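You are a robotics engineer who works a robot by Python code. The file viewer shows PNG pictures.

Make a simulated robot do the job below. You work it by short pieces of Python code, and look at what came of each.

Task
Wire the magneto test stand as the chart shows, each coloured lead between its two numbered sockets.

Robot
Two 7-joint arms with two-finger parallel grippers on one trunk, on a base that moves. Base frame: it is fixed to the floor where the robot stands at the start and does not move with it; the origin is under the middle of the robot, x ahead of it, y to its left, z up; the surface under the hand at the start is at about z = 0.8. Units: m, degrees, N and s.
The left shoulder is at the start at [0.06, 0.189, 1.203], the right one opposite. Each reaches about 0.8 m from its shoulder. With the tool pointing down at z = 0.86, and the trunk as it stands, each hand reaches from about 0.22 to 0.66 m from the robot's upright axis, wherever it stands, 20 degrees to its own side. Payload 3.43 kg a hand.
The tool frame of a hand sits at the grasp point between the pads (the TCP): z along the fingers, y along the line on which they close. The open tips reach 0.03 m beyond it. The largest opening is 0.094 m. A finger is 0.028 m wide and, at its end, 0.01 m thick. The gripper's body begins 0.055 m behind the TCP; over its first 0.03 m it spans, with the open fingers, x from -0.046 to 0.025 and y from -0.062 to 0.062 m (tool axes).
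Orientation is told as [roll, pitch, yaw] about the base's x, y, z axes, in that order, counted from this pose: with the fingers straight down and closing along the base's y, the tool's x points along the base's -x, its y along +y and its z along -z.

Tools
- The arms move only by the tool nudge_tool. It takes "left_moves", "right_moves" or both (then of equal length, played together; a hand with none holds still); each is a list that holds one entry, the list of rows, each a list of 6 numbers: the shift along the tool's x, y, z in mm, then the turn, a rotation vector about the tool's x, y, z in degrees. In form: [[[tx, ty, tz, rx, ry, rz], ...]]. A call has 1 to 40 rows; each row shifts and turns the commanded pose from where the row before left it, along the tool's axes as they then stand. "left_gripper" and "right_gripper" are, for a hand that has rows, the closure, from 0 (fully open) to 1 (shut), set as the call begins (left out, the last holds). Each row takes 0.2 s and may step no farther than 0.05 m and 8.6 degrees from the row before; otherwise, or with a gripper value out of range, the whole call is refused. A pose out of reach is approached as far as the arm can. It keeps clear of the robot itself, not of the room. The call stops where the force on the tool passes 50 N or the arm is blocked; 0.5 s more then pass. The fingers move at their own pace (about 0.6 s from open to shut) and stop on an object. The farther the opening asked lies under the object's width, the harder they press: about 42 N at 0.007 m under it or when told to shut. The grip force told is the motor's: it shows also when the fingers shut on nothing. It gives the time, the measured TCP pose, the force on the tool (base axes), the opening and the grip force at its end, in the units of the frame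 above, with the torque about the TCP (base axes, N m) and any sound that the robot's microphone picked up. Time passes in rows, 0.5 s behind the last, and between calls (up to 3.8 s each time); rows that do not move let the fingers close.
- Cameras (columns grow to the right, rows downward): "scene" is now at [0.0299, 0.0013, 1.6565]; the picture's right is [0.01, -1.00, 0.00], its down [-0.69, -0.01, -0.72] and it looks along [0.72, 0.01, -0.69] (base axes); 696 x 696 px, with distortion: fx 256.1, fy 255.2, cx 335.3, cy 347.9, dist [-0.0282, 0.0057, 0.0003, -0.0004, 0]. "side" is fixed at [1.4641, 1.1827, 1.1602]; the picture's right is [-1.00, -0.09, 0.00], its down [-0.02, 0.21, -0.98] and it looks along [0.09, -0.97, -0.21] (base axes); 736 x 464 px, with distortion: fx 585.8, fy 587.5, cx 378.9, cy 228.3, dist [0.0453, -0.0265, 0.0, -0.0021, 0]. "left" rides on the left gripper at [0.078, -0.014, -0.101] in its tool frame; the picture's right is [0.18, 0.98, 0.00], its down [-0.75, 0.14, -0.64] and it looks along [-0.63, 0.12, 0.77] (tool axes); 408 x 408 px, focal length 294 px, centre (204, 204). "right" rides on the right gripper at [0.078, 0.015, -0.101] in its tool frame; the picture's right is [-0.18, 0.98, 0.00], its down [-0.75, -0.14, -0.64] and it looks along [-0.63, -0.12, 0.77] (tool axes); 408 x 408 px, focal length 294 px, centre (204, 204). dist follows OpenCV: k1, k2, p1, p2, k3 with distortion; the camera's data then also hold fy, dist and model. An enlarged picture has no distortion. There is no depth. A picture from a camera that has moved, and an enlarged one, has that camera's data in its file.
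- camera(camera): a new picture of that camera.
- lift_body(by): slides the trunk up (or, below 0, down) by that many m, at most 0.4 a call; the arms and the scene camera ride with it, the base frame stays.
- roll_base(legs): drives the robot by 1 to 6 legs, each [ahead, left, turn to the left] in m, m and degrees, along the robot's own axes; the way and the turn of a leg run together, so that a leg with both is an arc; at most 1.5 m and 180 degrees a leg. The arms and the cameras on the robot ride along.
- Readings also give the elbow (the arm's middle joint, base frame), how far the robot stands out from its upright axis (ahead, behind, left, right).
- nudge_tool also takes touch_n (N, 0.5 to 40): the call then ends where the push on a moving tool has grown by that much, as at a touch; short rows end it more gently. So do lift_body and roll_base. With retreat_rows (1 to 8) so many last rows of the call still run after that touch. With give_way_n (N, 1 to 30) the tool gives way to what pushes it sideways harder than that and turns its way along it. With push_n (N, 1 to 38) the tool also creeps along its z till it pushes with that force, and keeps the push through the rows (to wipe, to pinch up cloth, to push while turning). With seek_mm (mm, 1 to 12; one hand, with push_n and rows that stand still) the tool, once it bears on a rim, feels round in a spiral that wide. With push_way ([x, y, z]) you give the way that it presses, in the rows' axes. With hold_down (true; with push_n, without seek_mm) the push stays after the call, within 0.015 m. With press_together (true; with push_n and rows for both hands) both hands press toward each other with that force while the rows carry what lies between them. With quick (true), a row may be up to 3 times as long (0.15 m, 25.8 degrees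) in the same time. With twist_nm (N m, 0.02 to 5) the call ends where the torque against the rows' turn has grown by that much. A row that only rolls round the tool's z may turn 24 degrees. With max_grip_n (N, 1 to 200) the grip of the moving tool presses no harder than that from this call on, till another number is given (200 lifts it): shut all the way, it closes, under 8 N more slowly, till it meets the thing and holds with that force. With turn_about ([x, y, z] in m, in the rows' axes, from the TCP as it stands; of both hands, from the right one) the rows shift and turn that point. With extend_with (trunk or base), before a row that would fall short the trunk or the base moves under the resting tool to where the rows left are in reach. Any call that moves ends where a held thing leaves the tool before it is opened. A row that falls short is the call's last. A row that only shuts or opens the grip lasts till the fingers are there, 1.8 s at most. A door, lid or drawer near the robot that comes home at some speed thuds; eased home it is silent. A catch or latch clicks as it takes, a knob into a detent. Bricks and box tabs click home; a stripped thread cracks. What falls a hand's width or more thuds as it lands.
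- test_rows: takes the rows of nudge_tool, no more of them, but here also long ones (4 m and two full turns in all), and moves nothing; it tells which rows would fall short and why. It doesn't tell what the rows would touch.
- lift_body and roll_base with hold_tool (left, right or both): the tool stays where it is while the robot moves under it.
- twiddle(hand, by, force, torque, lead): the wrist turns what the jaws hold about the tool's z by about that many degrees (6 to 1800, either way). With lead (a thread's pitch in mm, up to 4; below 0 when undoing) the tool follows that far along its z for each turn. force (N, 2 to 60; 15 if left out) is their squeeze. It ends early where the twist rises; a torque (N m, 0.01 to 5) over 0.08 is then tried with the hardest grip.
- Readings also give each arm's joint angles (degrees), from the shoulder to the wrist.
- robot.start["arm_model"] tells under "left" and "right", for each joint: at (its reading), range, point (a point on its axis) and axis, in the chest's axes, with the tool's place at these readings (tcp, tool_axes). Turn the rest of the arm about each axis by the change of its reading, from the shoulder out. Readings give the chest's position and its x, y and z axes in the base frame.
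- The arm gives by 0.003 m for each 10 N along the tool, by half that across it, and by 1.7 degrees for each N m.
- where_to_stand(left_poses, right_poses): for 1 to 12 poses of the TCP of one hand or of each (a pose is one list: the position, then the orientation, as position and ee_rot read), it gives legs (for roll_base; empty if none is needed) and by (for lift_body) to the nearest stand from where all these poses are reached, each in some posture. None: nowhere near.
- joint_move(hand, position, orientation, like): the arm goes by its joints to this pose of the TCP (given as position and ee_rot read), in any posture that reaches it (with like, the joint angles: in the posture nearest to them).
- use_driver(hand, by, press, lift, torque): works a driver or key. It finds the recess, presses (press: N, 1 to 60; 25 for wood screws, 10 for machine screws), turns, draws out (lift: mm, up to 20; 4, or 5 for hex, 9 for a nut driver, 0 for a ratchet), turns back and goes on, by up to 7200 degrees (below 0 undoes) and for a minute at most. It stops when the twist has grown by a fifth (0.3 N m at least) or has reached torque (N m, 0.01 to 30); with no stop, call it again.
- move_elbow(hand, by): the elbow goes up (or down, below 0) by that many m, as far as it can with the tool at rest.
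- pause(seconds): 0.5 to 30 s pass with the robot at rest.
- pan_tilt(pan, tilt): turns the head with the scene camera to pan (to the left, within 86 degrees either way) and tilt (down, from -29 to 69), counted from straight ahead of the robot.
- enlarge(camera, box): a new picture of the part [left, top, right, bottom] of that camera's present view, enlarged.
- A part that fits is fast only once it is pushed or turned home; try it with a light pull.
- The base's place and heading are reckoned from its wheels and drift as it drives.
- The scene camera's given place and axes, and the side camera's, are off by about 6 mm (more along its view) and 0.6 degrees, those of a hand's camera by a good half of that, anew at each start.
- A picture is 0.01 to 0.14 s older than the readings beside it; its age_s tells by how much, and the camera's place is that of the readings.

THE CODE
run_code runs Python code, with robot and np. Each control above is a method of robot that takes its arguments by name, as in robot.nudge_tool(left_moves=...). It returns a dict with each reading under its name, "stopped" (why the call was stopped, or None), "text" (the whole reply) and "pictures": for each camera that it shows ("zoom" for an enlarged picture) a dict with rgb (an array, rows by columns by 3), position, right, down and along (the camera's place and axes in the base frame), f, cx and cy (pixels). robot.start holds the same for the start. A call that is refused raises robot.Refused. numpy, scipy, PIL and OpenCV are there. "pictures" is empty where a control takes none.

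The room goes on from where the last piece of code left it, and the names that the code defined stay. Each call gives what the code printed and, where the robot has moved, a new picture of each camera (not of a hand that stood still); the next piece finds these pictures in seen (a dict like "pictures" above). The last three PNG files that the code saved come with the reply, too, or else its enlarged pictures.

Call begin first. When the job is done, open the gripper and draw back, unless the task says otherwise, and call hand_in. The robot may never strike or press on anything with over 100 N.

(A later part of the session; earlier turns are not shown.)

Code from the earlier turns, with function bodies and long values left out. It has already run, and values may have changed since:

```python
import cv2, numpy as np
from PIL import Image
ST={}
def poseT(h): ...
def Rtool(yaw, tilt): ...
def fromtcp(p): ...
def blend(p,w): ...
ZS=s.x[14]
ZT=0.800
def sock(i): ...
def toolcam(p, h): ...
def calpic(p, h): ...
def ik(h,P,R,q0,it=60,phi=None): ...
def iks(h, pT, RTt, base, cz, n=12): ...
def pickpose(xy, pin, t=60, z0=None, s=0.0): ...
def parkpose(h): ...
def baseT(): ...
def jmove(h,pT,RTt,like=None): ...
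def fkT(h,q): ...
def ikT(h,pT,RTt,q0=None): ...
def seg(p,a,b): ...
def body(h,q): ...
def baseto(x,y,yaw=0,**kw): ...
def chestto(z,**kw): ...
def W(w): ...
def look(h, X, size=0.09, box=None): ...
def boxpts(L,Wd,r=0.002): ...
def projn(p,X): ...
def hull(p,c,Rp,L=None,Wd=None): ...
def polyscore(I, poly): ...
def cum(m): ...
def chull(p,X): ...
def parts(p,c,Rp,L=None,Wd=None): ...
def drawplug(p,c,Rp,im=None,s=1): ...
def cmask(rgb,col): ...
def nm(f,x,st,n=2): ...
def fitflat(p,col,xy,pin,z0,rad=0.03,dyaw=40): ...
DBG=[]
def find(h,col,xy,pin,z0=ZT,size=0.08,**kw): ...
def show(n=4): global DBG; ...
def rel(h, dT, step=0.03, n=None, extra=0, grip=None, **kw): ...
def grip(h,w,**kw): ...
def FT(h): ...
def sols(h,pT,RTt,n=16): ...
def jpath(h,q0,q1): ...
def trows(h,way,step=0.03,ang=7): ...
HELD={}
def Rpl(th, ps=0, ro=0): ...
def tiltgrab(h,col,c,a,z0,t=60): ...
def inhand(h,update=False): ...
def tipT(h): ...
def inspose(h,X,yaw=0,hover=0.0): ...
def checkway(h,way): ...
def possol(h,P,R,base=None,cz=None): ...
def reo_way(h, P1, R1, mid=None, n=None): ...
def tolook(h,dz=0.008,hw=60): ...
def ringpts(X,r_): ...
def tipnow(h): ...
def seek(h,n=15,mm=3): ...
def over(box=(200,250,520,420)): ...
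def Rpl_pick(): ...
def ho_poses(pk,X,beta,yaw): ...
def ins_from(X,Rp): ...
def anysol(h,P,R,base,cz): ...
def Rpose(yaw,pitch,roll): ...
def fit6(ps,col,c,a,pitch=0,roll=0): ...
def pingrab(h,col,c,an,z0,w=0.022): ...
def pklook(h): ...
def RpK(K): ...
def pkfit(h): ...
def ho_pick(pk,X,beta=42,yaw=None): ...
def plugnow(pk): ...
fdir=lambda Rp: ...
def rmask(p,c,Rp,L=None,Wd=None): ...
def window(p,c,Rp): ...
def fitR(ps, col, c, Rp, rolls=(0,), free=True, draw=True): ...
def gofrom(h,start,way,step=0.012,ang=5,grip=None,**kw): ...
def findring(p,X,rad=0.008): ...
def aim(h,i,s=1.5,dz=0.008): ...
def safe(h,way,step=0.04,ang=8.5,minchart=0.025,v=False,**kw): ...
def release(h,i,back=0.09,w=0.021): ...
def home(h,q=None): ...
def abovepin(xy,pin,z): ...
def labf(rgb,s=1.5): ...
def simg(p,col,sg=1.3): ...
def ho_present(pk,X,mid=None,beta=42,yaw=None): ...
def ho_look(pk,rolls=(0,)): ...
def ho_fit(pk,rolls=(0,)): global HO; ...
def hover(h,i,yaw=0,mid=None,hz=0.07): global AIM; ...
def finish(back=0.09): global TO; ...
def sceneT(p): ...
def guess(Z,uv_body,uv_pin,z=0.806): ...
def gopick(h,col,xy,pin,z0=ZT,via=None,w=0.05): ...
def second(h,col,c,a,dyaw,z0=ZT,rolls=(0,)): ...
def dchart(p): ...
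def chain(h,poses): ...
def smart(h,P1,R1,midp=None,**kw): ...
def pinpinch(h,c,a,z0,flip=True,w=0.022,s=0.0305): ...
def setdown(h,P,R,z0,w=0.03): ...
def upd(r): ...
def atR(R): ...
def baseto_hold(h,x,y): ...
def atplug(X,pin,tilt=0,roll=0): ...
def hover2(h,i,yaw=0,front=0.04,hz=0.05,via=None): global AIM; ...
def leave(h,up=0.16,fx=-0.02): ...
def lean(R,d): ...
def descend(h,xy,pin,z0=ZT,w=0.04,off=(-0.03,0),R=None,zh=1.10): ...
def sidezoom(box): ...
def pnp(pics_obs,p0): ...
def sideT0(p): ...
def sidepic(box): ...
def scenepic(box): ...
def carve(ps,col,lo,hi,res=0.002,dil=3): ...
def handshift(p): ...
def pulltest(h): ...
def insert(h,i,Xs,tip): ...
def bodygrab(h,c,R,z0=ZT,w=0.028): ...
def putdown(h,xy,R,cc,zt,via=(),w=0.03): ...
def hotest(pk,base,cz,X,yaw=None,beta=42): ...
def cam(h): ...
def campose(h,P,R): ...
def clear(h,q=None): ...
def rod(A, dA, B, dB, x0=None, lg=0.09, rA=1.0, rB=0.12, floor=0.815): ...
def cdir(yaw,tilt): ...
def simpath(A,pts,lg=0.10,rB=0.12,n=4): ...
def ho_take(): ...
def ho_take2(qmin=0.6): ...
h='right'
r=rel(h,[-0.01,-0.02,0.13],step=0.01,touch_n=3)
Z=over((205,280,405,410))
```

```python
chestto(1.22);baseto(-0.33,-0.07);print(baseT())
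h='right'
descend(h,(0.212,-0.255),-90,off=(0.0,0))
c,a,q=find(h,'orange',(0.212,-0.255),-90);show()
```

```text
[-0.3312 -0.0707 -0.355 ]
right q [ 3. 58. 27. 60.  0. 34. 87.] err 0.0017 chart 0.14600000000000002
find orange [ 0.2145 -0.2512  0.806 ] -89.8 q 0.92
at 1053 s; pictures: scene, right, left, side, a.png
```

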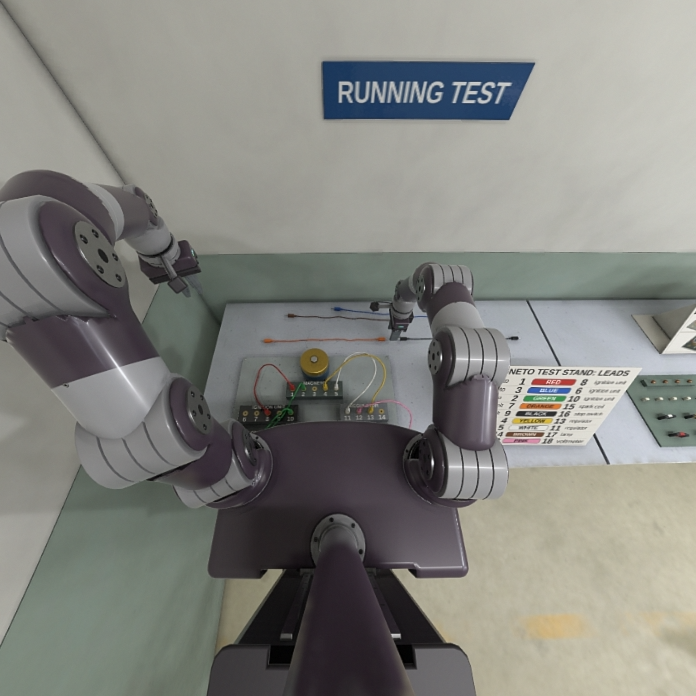

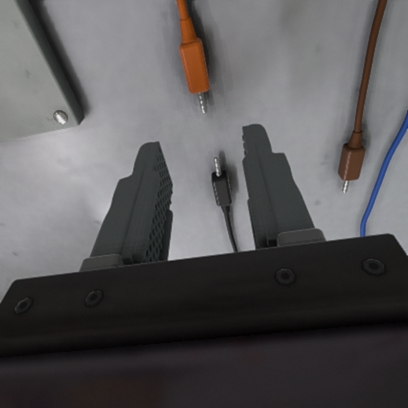

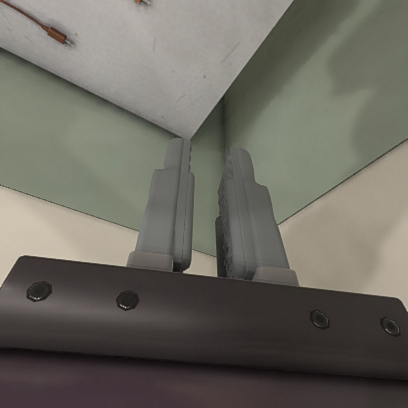

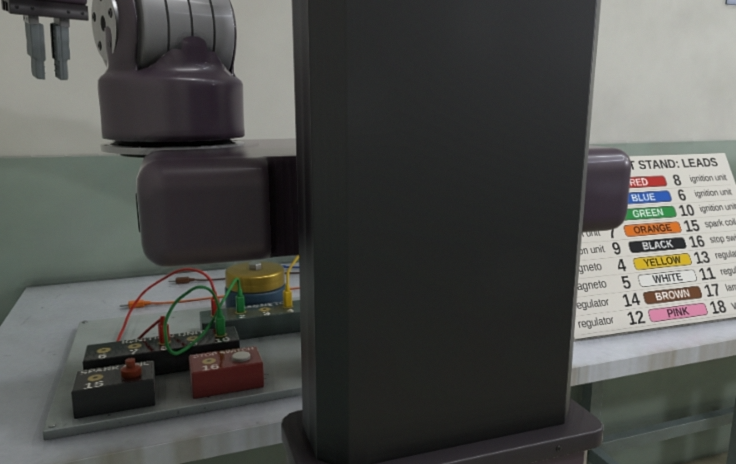

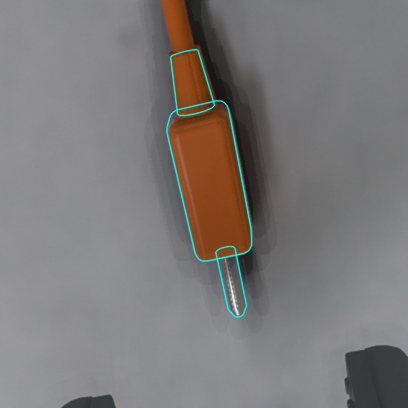

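```python
pingrab(h,'orange',c,[a,0,0],ZT,w=0.018)
assert 0.001<ST[h+'_width']<0.006
rel(h,[0,0.005,0.03])
b=baseT();X=np.array([b[0]+0.52,b[1]-0.005,1.025])
P1,R1=ho_pick('right',X)
safe(h,chain(h,[atplug([0.21,-0.21,0.89],-92,8),atplug([0.20,-0.145,0.965],-98,25),(P1,R1)]),v=True);cam(h)
HO_=ho_look('right');show()
```

```text
touch True dz 0.0006 [-0.4979  0.1099 -0.2   ]
width 0.0018 42.3 [ 0.0512 -0.1318  0.5   ]
right q [-3. 27. 43. 77. 70. 43. 49.] err 0.0029 chart 0.14600000000000002
left q [  1.  12.  58.  85.  93.  49. -84.] err 0.0018 chart 0.16
fitR [ 0.   0.7  1.5 -3.2 -1.  -0.5 -0.2  0.6] q 0.93
at 1067 s; pictures: scene, right, left, side, a.png
```

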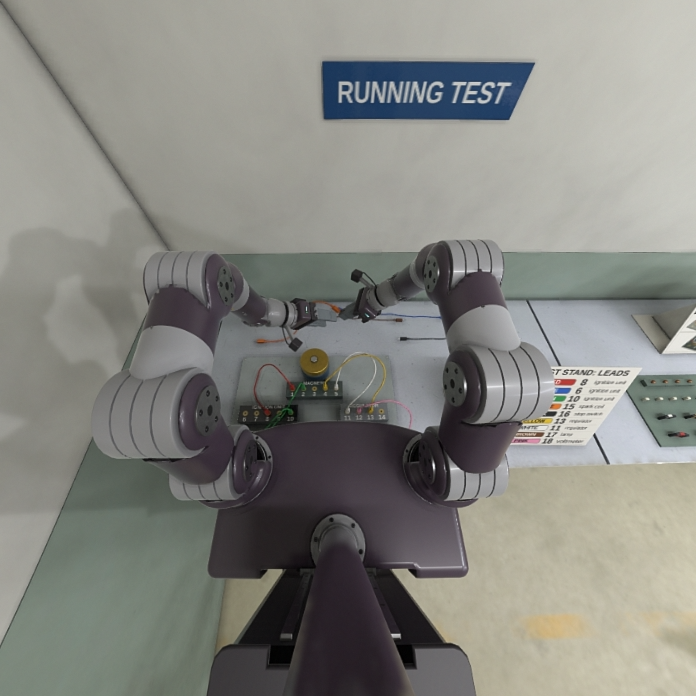

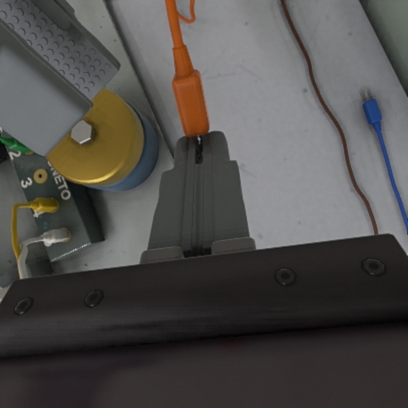

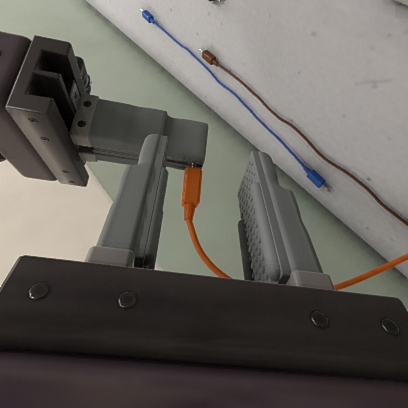

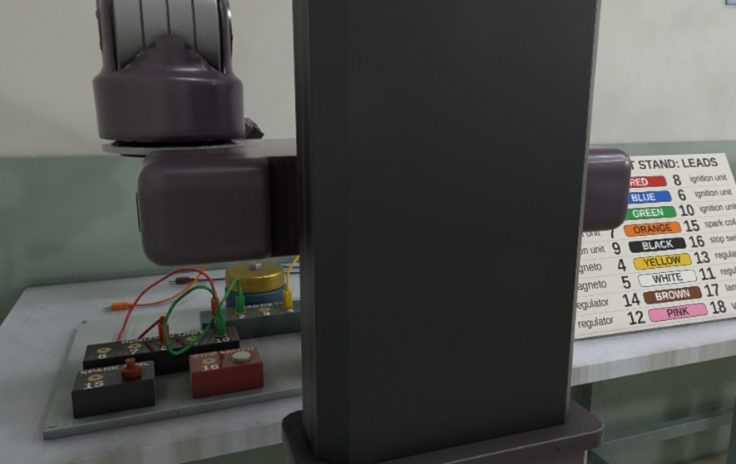

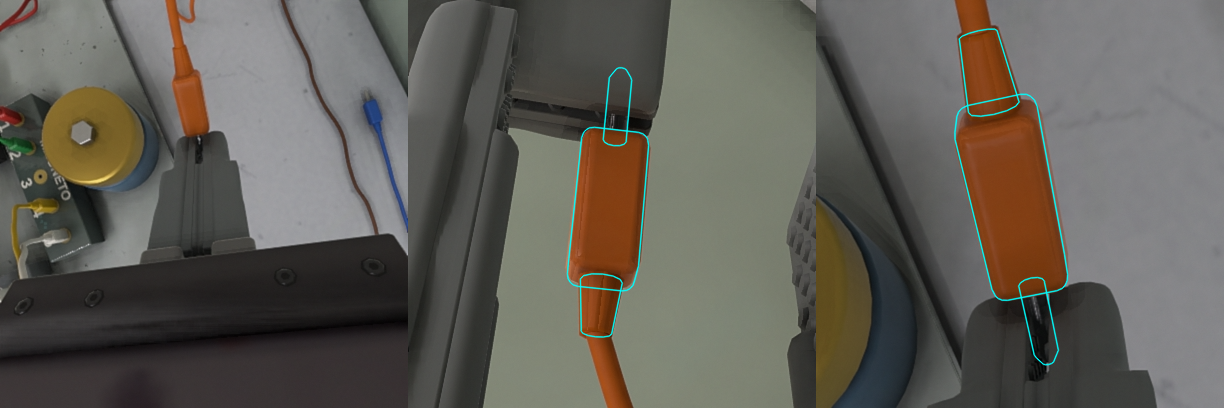

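```python
ho_take();home('right');h='left'
def plugc(h):
    P,R=poseT(h);return P+R@HELD[h]['c']
baseto(-0.40,-0.07);rel(h,np.array([0.10,0.005,1.02])-plugc(h))
baseto(-0.50,-0.07);print(plugc(h))
P1,R1=inspose(h,[-0.015,0.115,ZS],0,0.125);smart(h,P1,R1,v=True);cam(h)
baseto_hold(h,-0.58,-0.08)
show();print(clear(h),ST['stands out'],tipnow(h))
Image.fromarray(over((200,260,380,420))['rgb']).save('b.png')
```

```text
between fingers (along, across, turn) [ 0.4  0.6 -0.7] q 0.86
width 0.0107 [ 0.5089 -0.3332 -0.4   ]
{'chart': np.float64(0.213), 'armlow': np.float64(1.248), 'wall': np.float64(0.205)}
home right [15. -0. 30. 88.  0. 50. -1.] [ 0.1263 -0.369   1.2244]
[-0.0081  0.0045  1.0214]
left q [  0.  -8.  74.  84.  63.   0. -63.] err 0.0025 chart 0.262
base [-0.5823 -0.0761 -0.255 ] [  1.  22.  41.  86.  60.   1. -61.]
{'chart': np.float64(0.293), 'armlow': np.float64(1.151), 'wall': np.float64(0.285)} [0.575, 0.252, 0.261, 0.345] [-0.0114  0.1146  0.9682]
at 1087 s; pictures: scene, right, left, side, a.png, b.png
```

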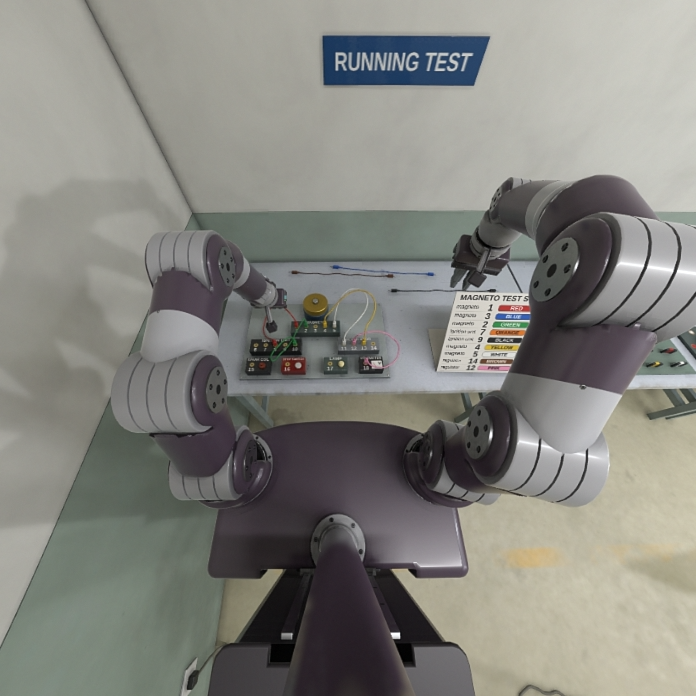

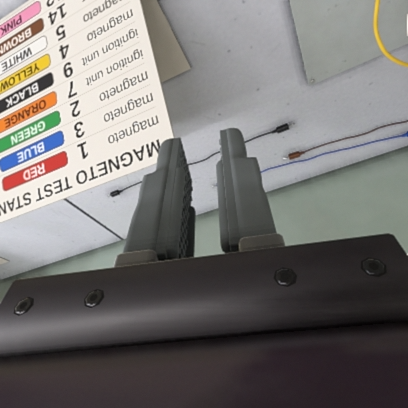

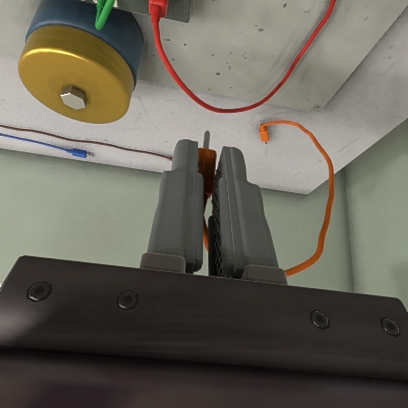

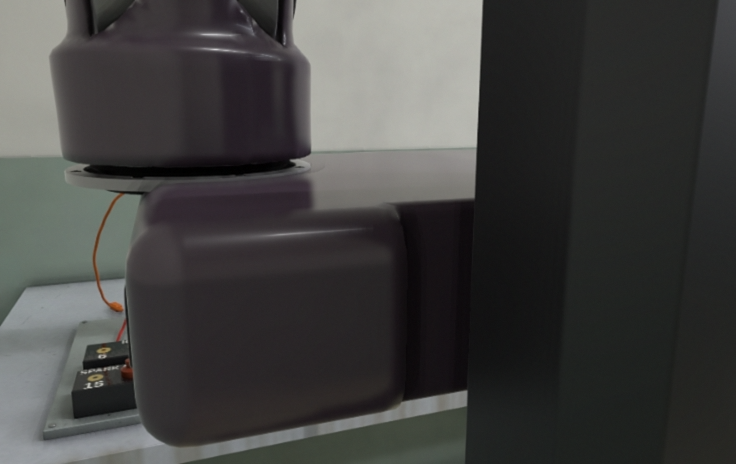

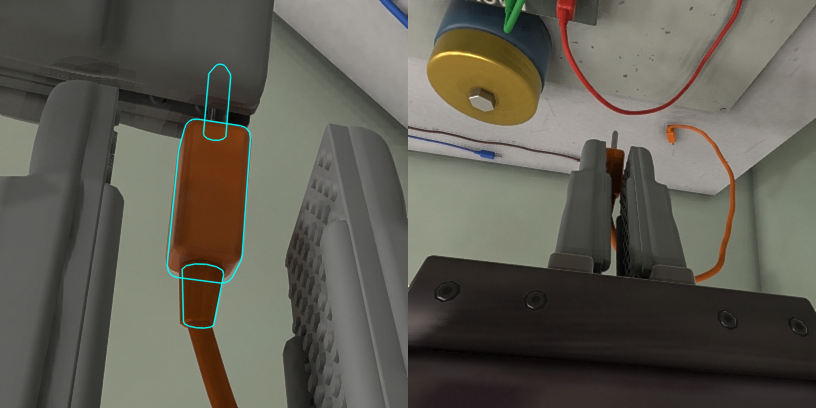

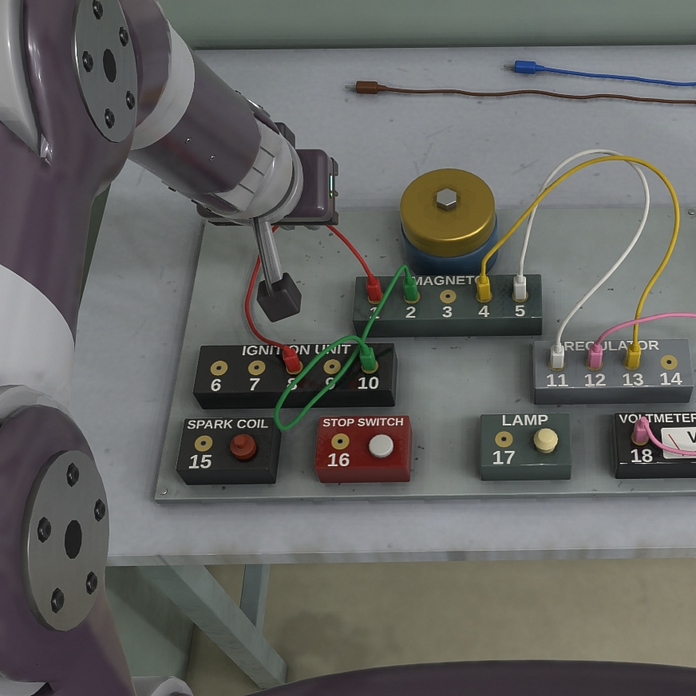

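```python
hover2(h,7,-5,front=0.004,hz=0.05,via=[(-0.07,0.175,0.10)]);show()
```

```text
left q [  15.    7.   96.   48.   90.   10. -107.] err 0.0021 chart 0.221
F [-0.8421 -0.1757 -0.5   ]
ring-model [-0.  -1.4  0. ] q 0.91 tip-ring [ 1.8  2.7 16.6]
at 1090 s; pictures: scene, left, side, a.png
```

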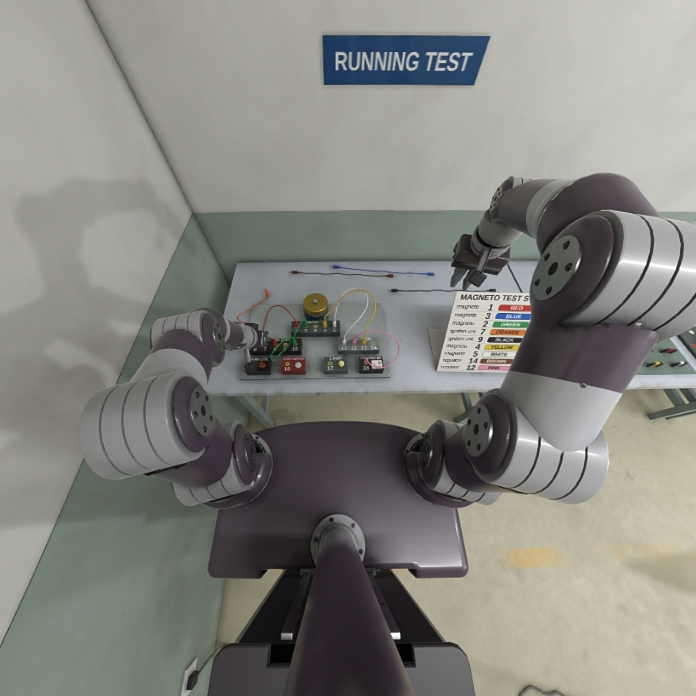

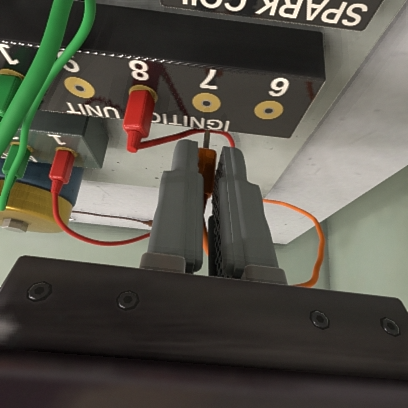

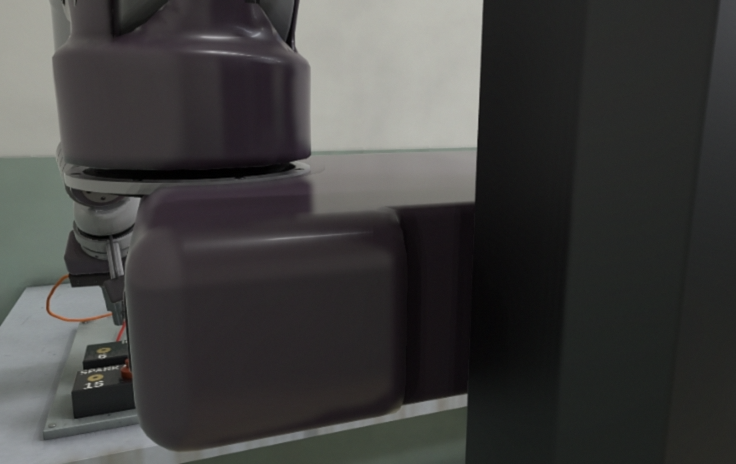

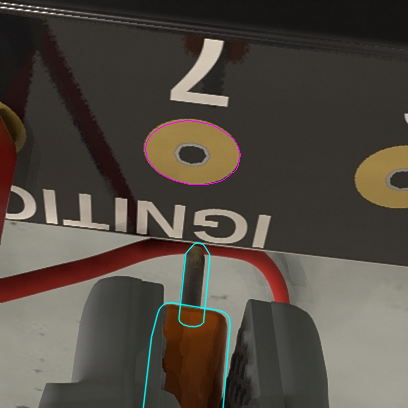

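```python
finish();show();leave(h)
Z=over((215,250,375,400));Image.fromarray(Z['rgb']).save('b.png')
```

```text
ring-model [-0. -1.  0.] q 0.87 tip-ring [-3.9 -0.3  4.6]
seek: heard snap depth -12.5 went [-1.6  0.1 -6.6] tip-ring [ -2.7  -0.  -12. ] it sank and bears again, or is held from [0.1099 0.4979 1.1   ]
press [-4.1  0.7 14.1] dz -0.3 None None
done 7 orange [  18.   -6.   89.   77.  132.   16. -152.]
home left [ 22.  11.   7. 102.   0.  48.  -0.] [-0.1404  0.2663  1.2177]
at 1113 s; pictures: scene, left, side, a.png, b.png
```

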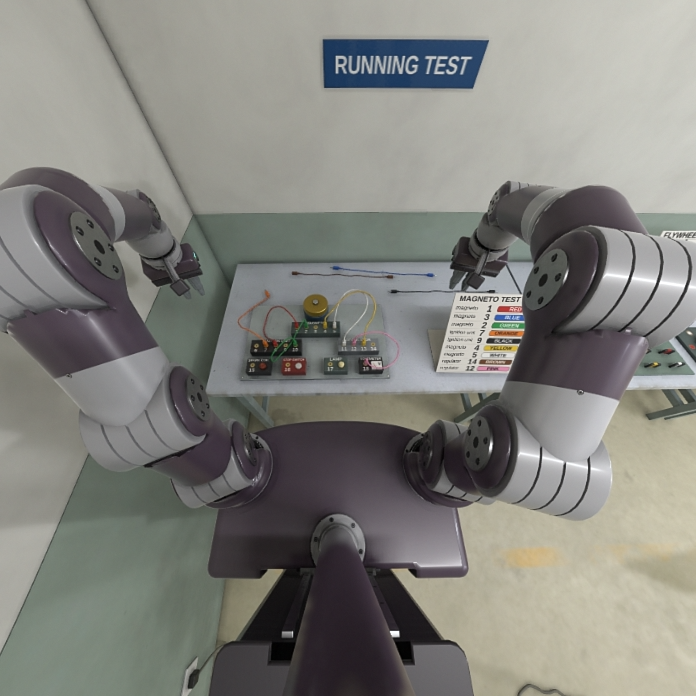

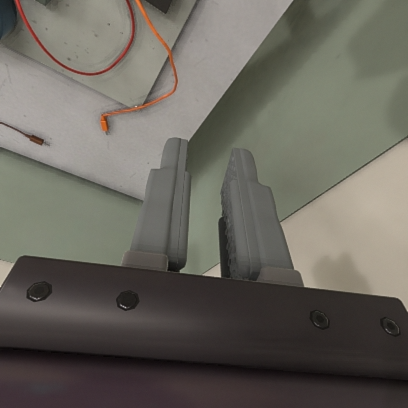

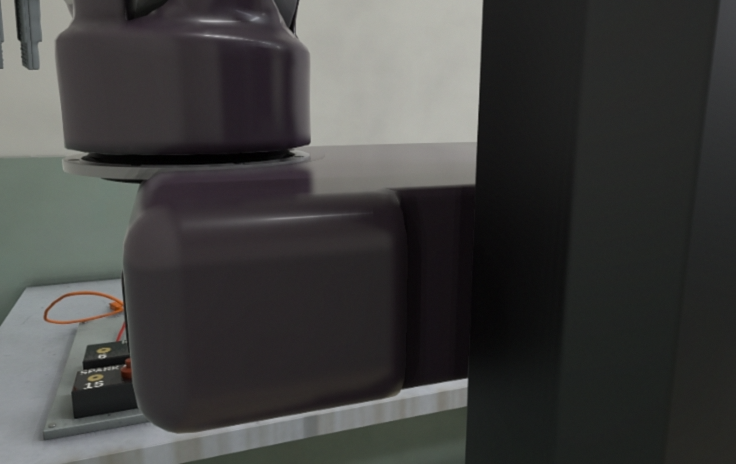

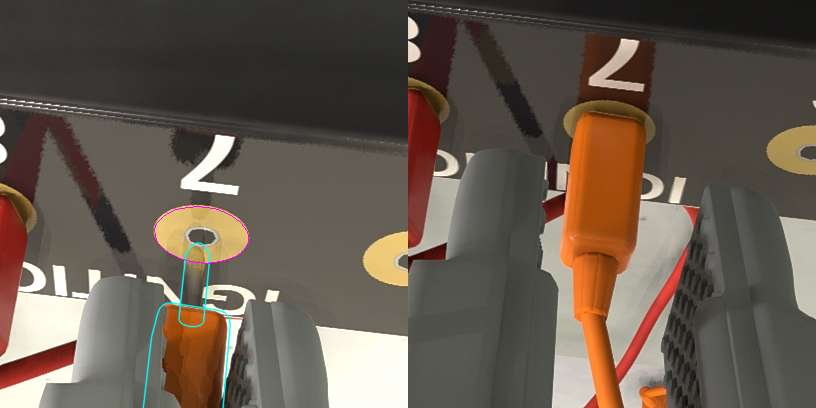

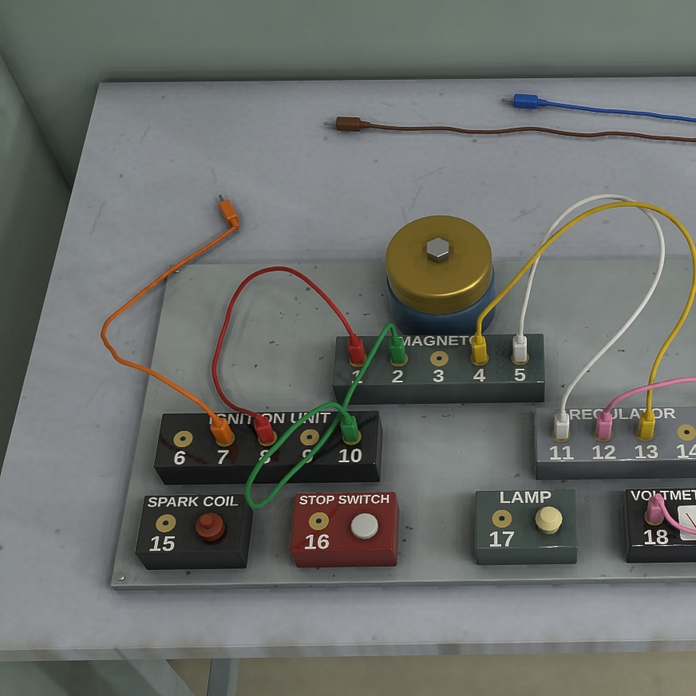

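```python
xy,pin=guess(Z,(230,211),(221,195));print(xy,pin)
baseto(-0.33,-0.06);h='left'
descend(h,xy,pin)
c,a,q=find(h,'orange',xy,pin);show()
```

```text
[0.2042 0.2192] 28.827519181681755
left q [12. 70. 10. 59. -0. 40. 17.] err 0.0015 chart 0.14300000000000002
find orange [0.2053 0.2247 0.806 ] 27.4 q 0.59
at 1120 s; pictures: scene, right, left, side, a.png
```

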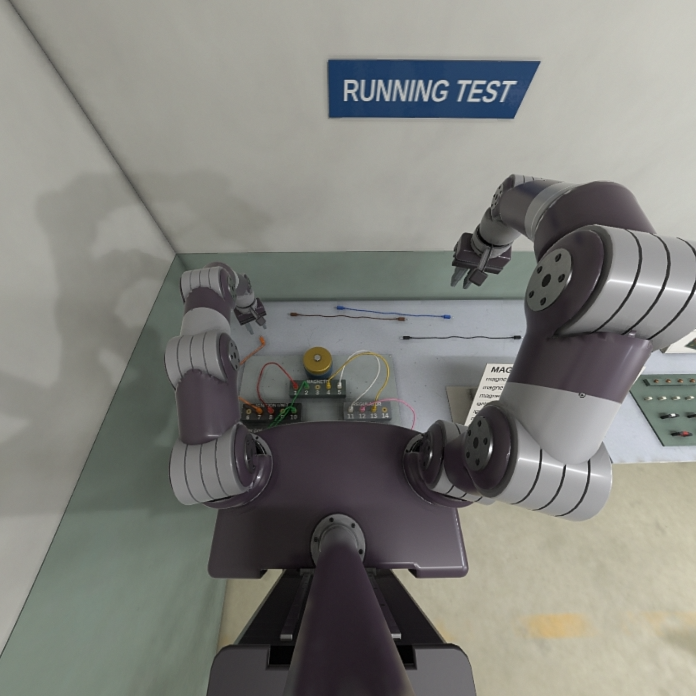

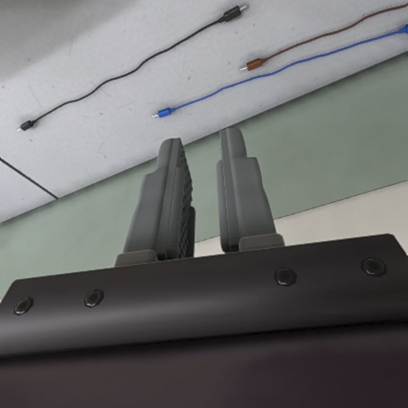

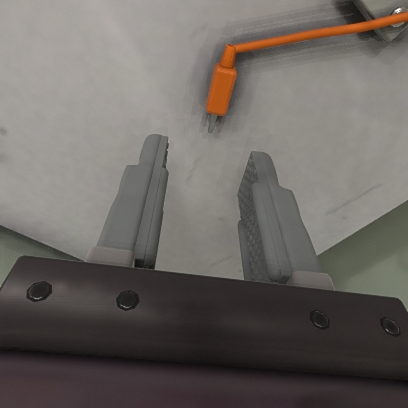

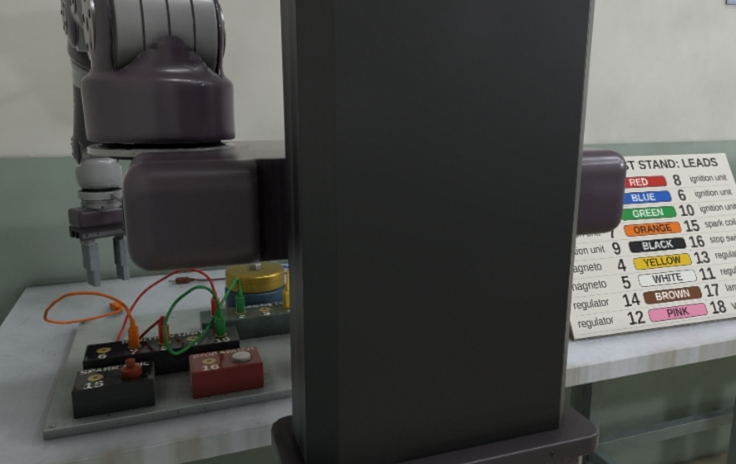

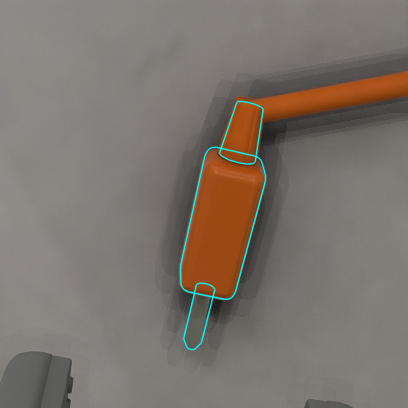

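```python
p=look(h,c,0.08);DBG.append(np.dstack([((simg(p,'orange')+1)*127).astype(np.uint8)]*3))
pingrab(h,'orange',c,[a,0,0],ZT,w=0.018)
assert 0.001<ST[h+'_width']<0.006
A=sock(7)+[0,0,0.036]
def st(h):
    X=plugnow(h)[0];print('plug',np.round(X,3),'d',round(np.linalg.norm(X-A),3),'F',np.round(FT(h),1),'wall',clear(h)['wall'])
safe(h,chain(h,[atplug([0.21,0.228,0.84],a,0),atplug([0.21,0.235,0.93],a,0)]));st(h)
chestto(1.37);st(h);cam(h)
safe(h,chain(h,[atplug([0.12,0.225,1.16],50,0)]));st(h)
baseto(-0.46,-0.05);st(h)
safe(h,chain(h,[atplug([-0.03,0.225,1.205],80,0)]));st(h);cam(h)
show()
```

```text
touch True dz 0.0005 [-0.8934 -0.0438  0.9   ]
width 0.0021 41.6 [-0.3845 -0.3771 -0.2   ]
plug [0.207 0.236 0.93 ] d 0.296 F [-0.5 -0.6  0.2] wall 0.142
plug [0.209 0.235 1.077] d 0.353 F [-0.6  0.1 -0.7] wall 0.141
plug [0.118 0.224 1.161] d 0.345 F [-0.6 -0.6  0.4] wall 0.168
plug [-0.005  0.235  1.16 ] d 0.294 F [-0.2 -0.6 -0.3] wall 0.158
plug [-0.029  0.226  1.206] d 0.331 F [-0.2  0.3 -0.2] wall 0.171
at 1135 s; pictures: scene, right, left, side, a.png
```

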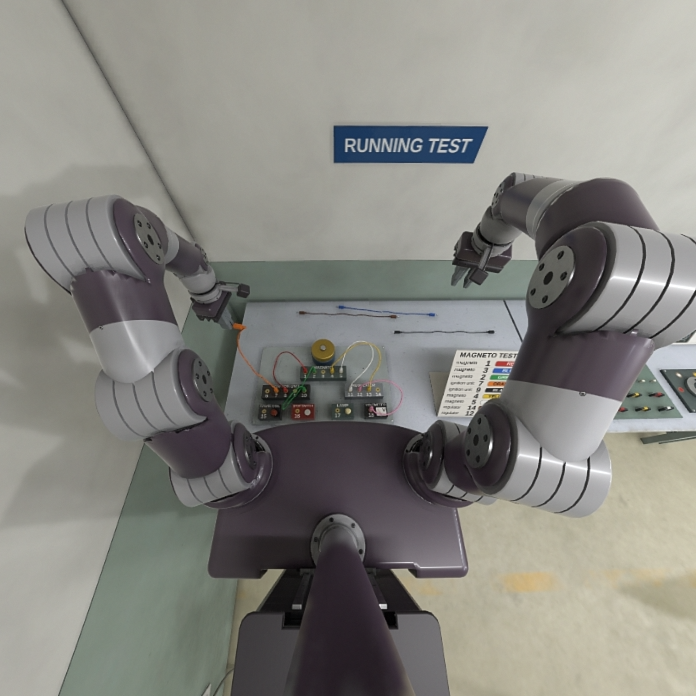

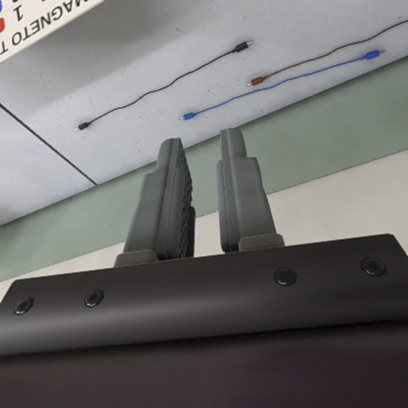

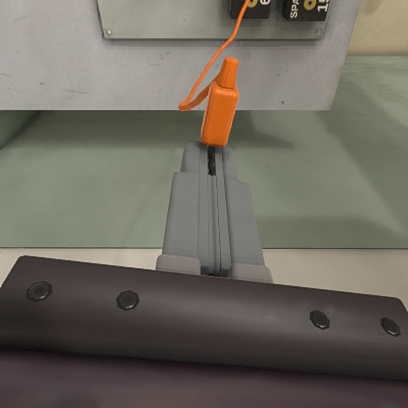

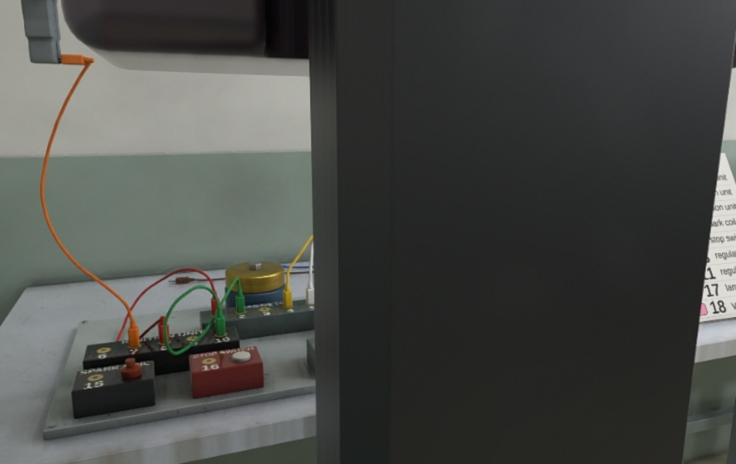

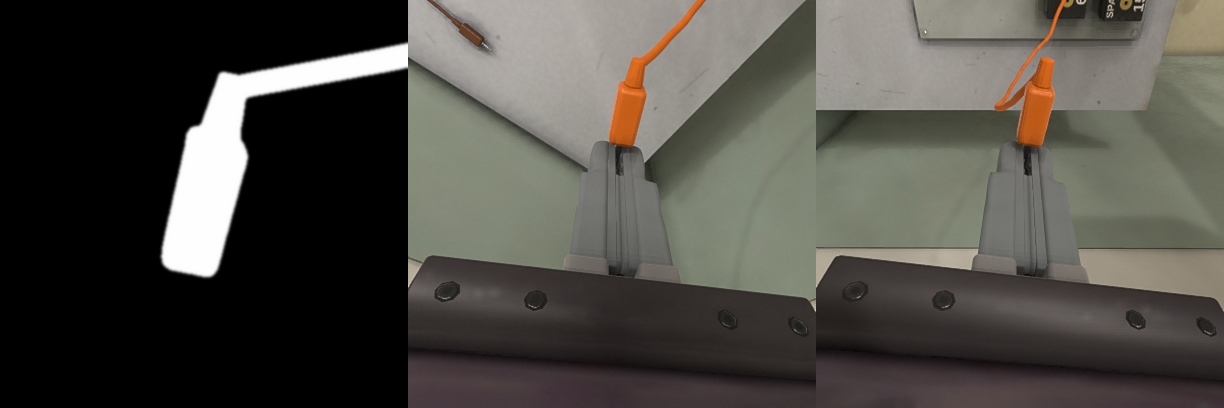

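```python
baseto(-0.66,-0.03);st(h)
safe(h,chain(h,[atplug([-0.26,0.222,1.185],104,18)]));st(h)
chestto(1.30);baseto(-0.755,-0.02);st(h);cam(h)
chestto(1.20);baseto(-0.83,-0.015);st(h)
b=baseT();X=np.array([b[0]+0.42,b[1]+0.235,1.01])
P1,R1=ho_pick('left',X,42,30);safe(h,chain(h,[(P1,R1)]),v=True);st(h);cam(h)
show()
```

```text
plug [-0.227  0.241  1.204] d 0.359 F [ 0.2 -0.5 -0.6] wall 0.155
left q [ 28.  20.  20. 109.  30.  38.  52.] err 0.0057 chart 0.121
plug [-0.265  0.223  1.187] d 0.36 F [-0.8 -0.8 -0.5] wall 0.112
plug [-0.359  0.236  1.12 ] d 0.371 F [ 0.5  0.9 -1.2] wall 0.1
plug [-0.437  0.241  1.02 ] d 0.388 F [-0.1  0.  -0.5] wall 0.095
left q [ 36.  25.  31. 106.  66.  47.  26.] err 0.0012 chart 0.07
plug [-0.407  0.217  1.01 ] d 0.354 F [0.2 0.5 0.1] wall 0.063
at 1147 s; pictures: scene, right, left, side, a.png
```

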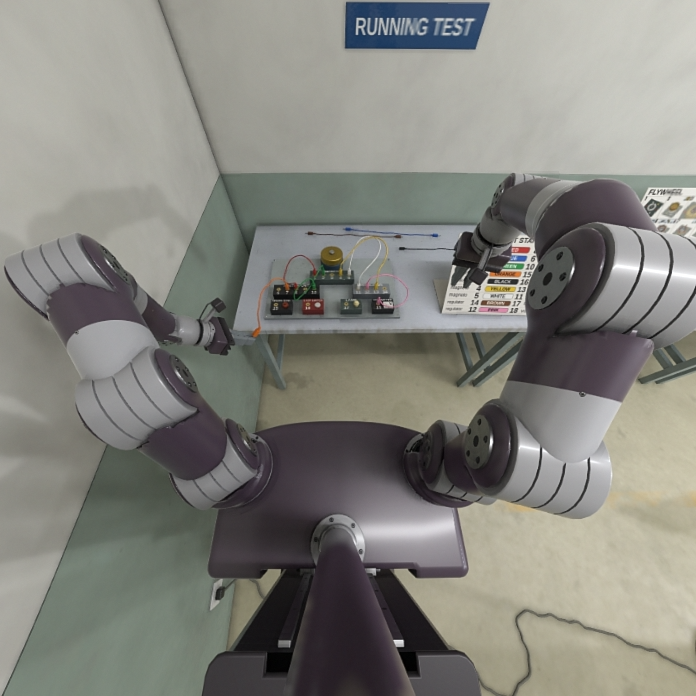

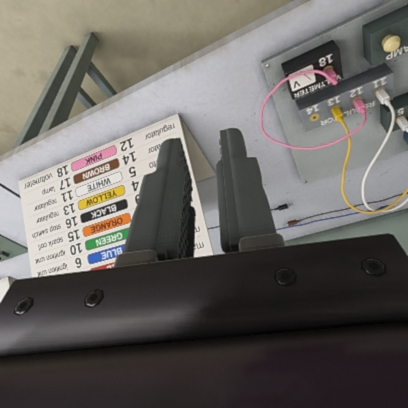

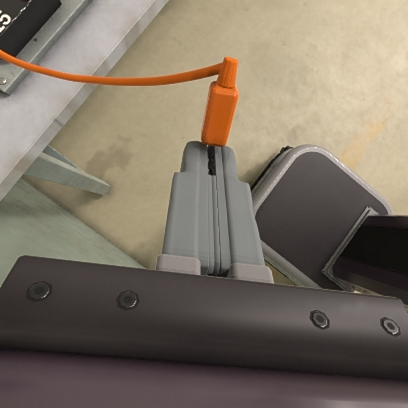

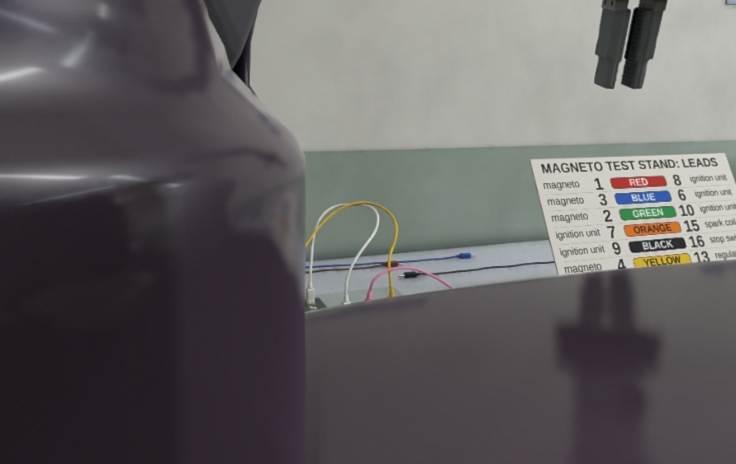

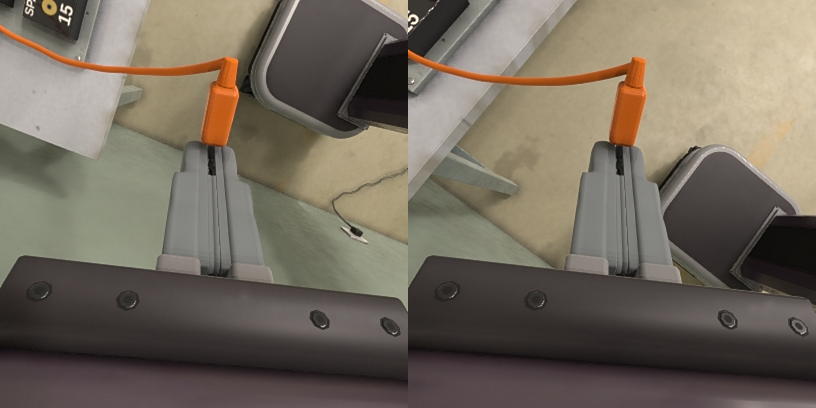

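```python
try:
    HO_=ho_look('left');assert HO_['q']>0.8 and np.abs(HO_['x'][:3]).max()<5
    ho_take()
finally: show()
```

```text
right q [-34.   7.  75.  63. 102.  38. -72.] err 0.0016 chart 0.326
fitR [ 1.  -0.4 -0.8  1.8 -0.8 -0.   0.2  1.2] q 0.85
between fingers (along, across, turn) [ 0.2 -0.6 -0.3] q 0.78
width 0.0112 [0.5272 0.205  0.5   ]
{'chart': np.float64(0.052), 'armlow': np.float64(1.217), 'wall': np.float64(0.044)}
at 1163 s; pictures: scene, right, left, side, a.png
```

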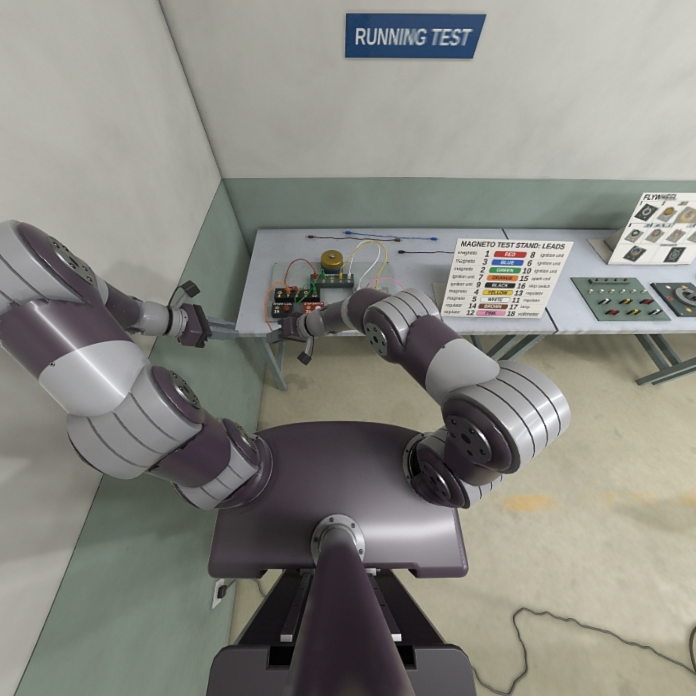

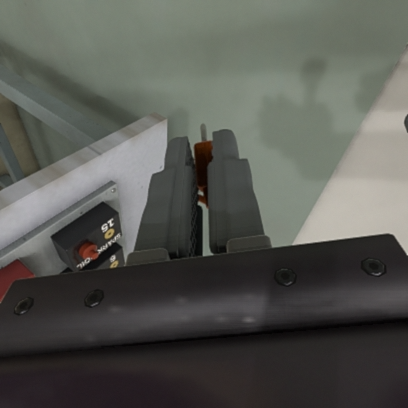

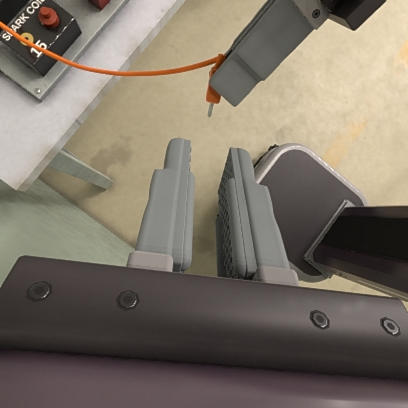

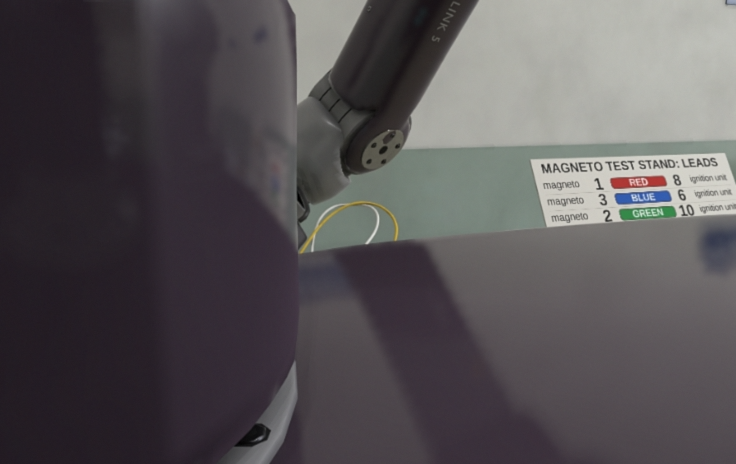

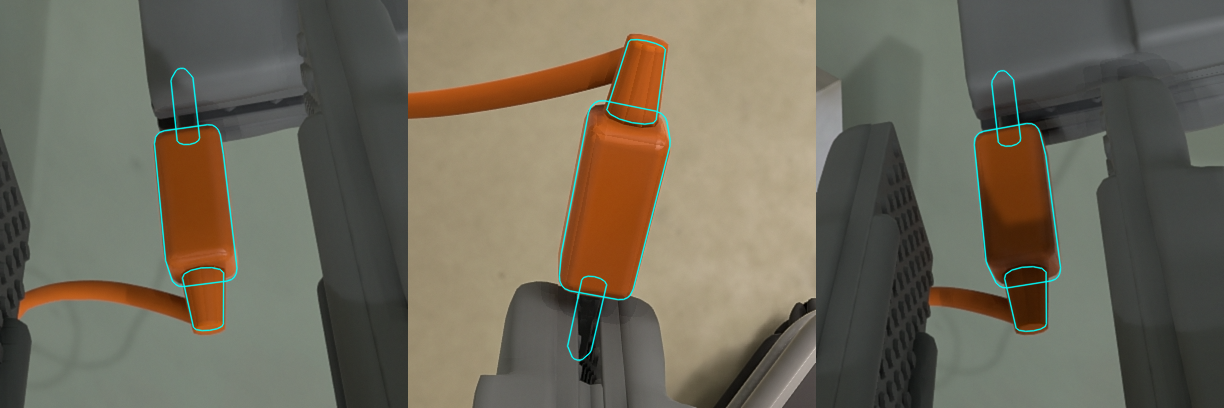

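```python
home('left');h='right'
P1,R1=inspose(h,[-0.35,0.21,ZS],18,0.11);smart(h,P1,R1,v=True);cam(h)
safe(h,chain(h,[inspose(h,[-0.35,0.26,ZS],20,0.07)]),v=True)
baseto(-0.72,-0.01);print(tipnow(h),ST['chest position'][2]);cam(h)
baseto_hold(h,-0.65,-0.01)
show()
Image.fromarray(over((200,260,380,420))['rgb']).save('b.png')
```

```text
home left [22.  6. 16. 96.  0. 49.  0.] [-0.3923  0.3268  1.2081]
right q [-51.  38.  36.  60. -40.  25.  66.] err 0.0026 chart 0.218
right q [-54.  53.  28.  48. -35.  30.  62.] err 0.0019 chart 0.171
[-0.2453  0.2674  0.9151] 1.2038
base [-0.6537 -0.0125 -0.155 ] [-62.  43.  38.  54. -44.  29.  78.]
at 1173 s; pictures: scene, right, left, side, a.png, b.png
```

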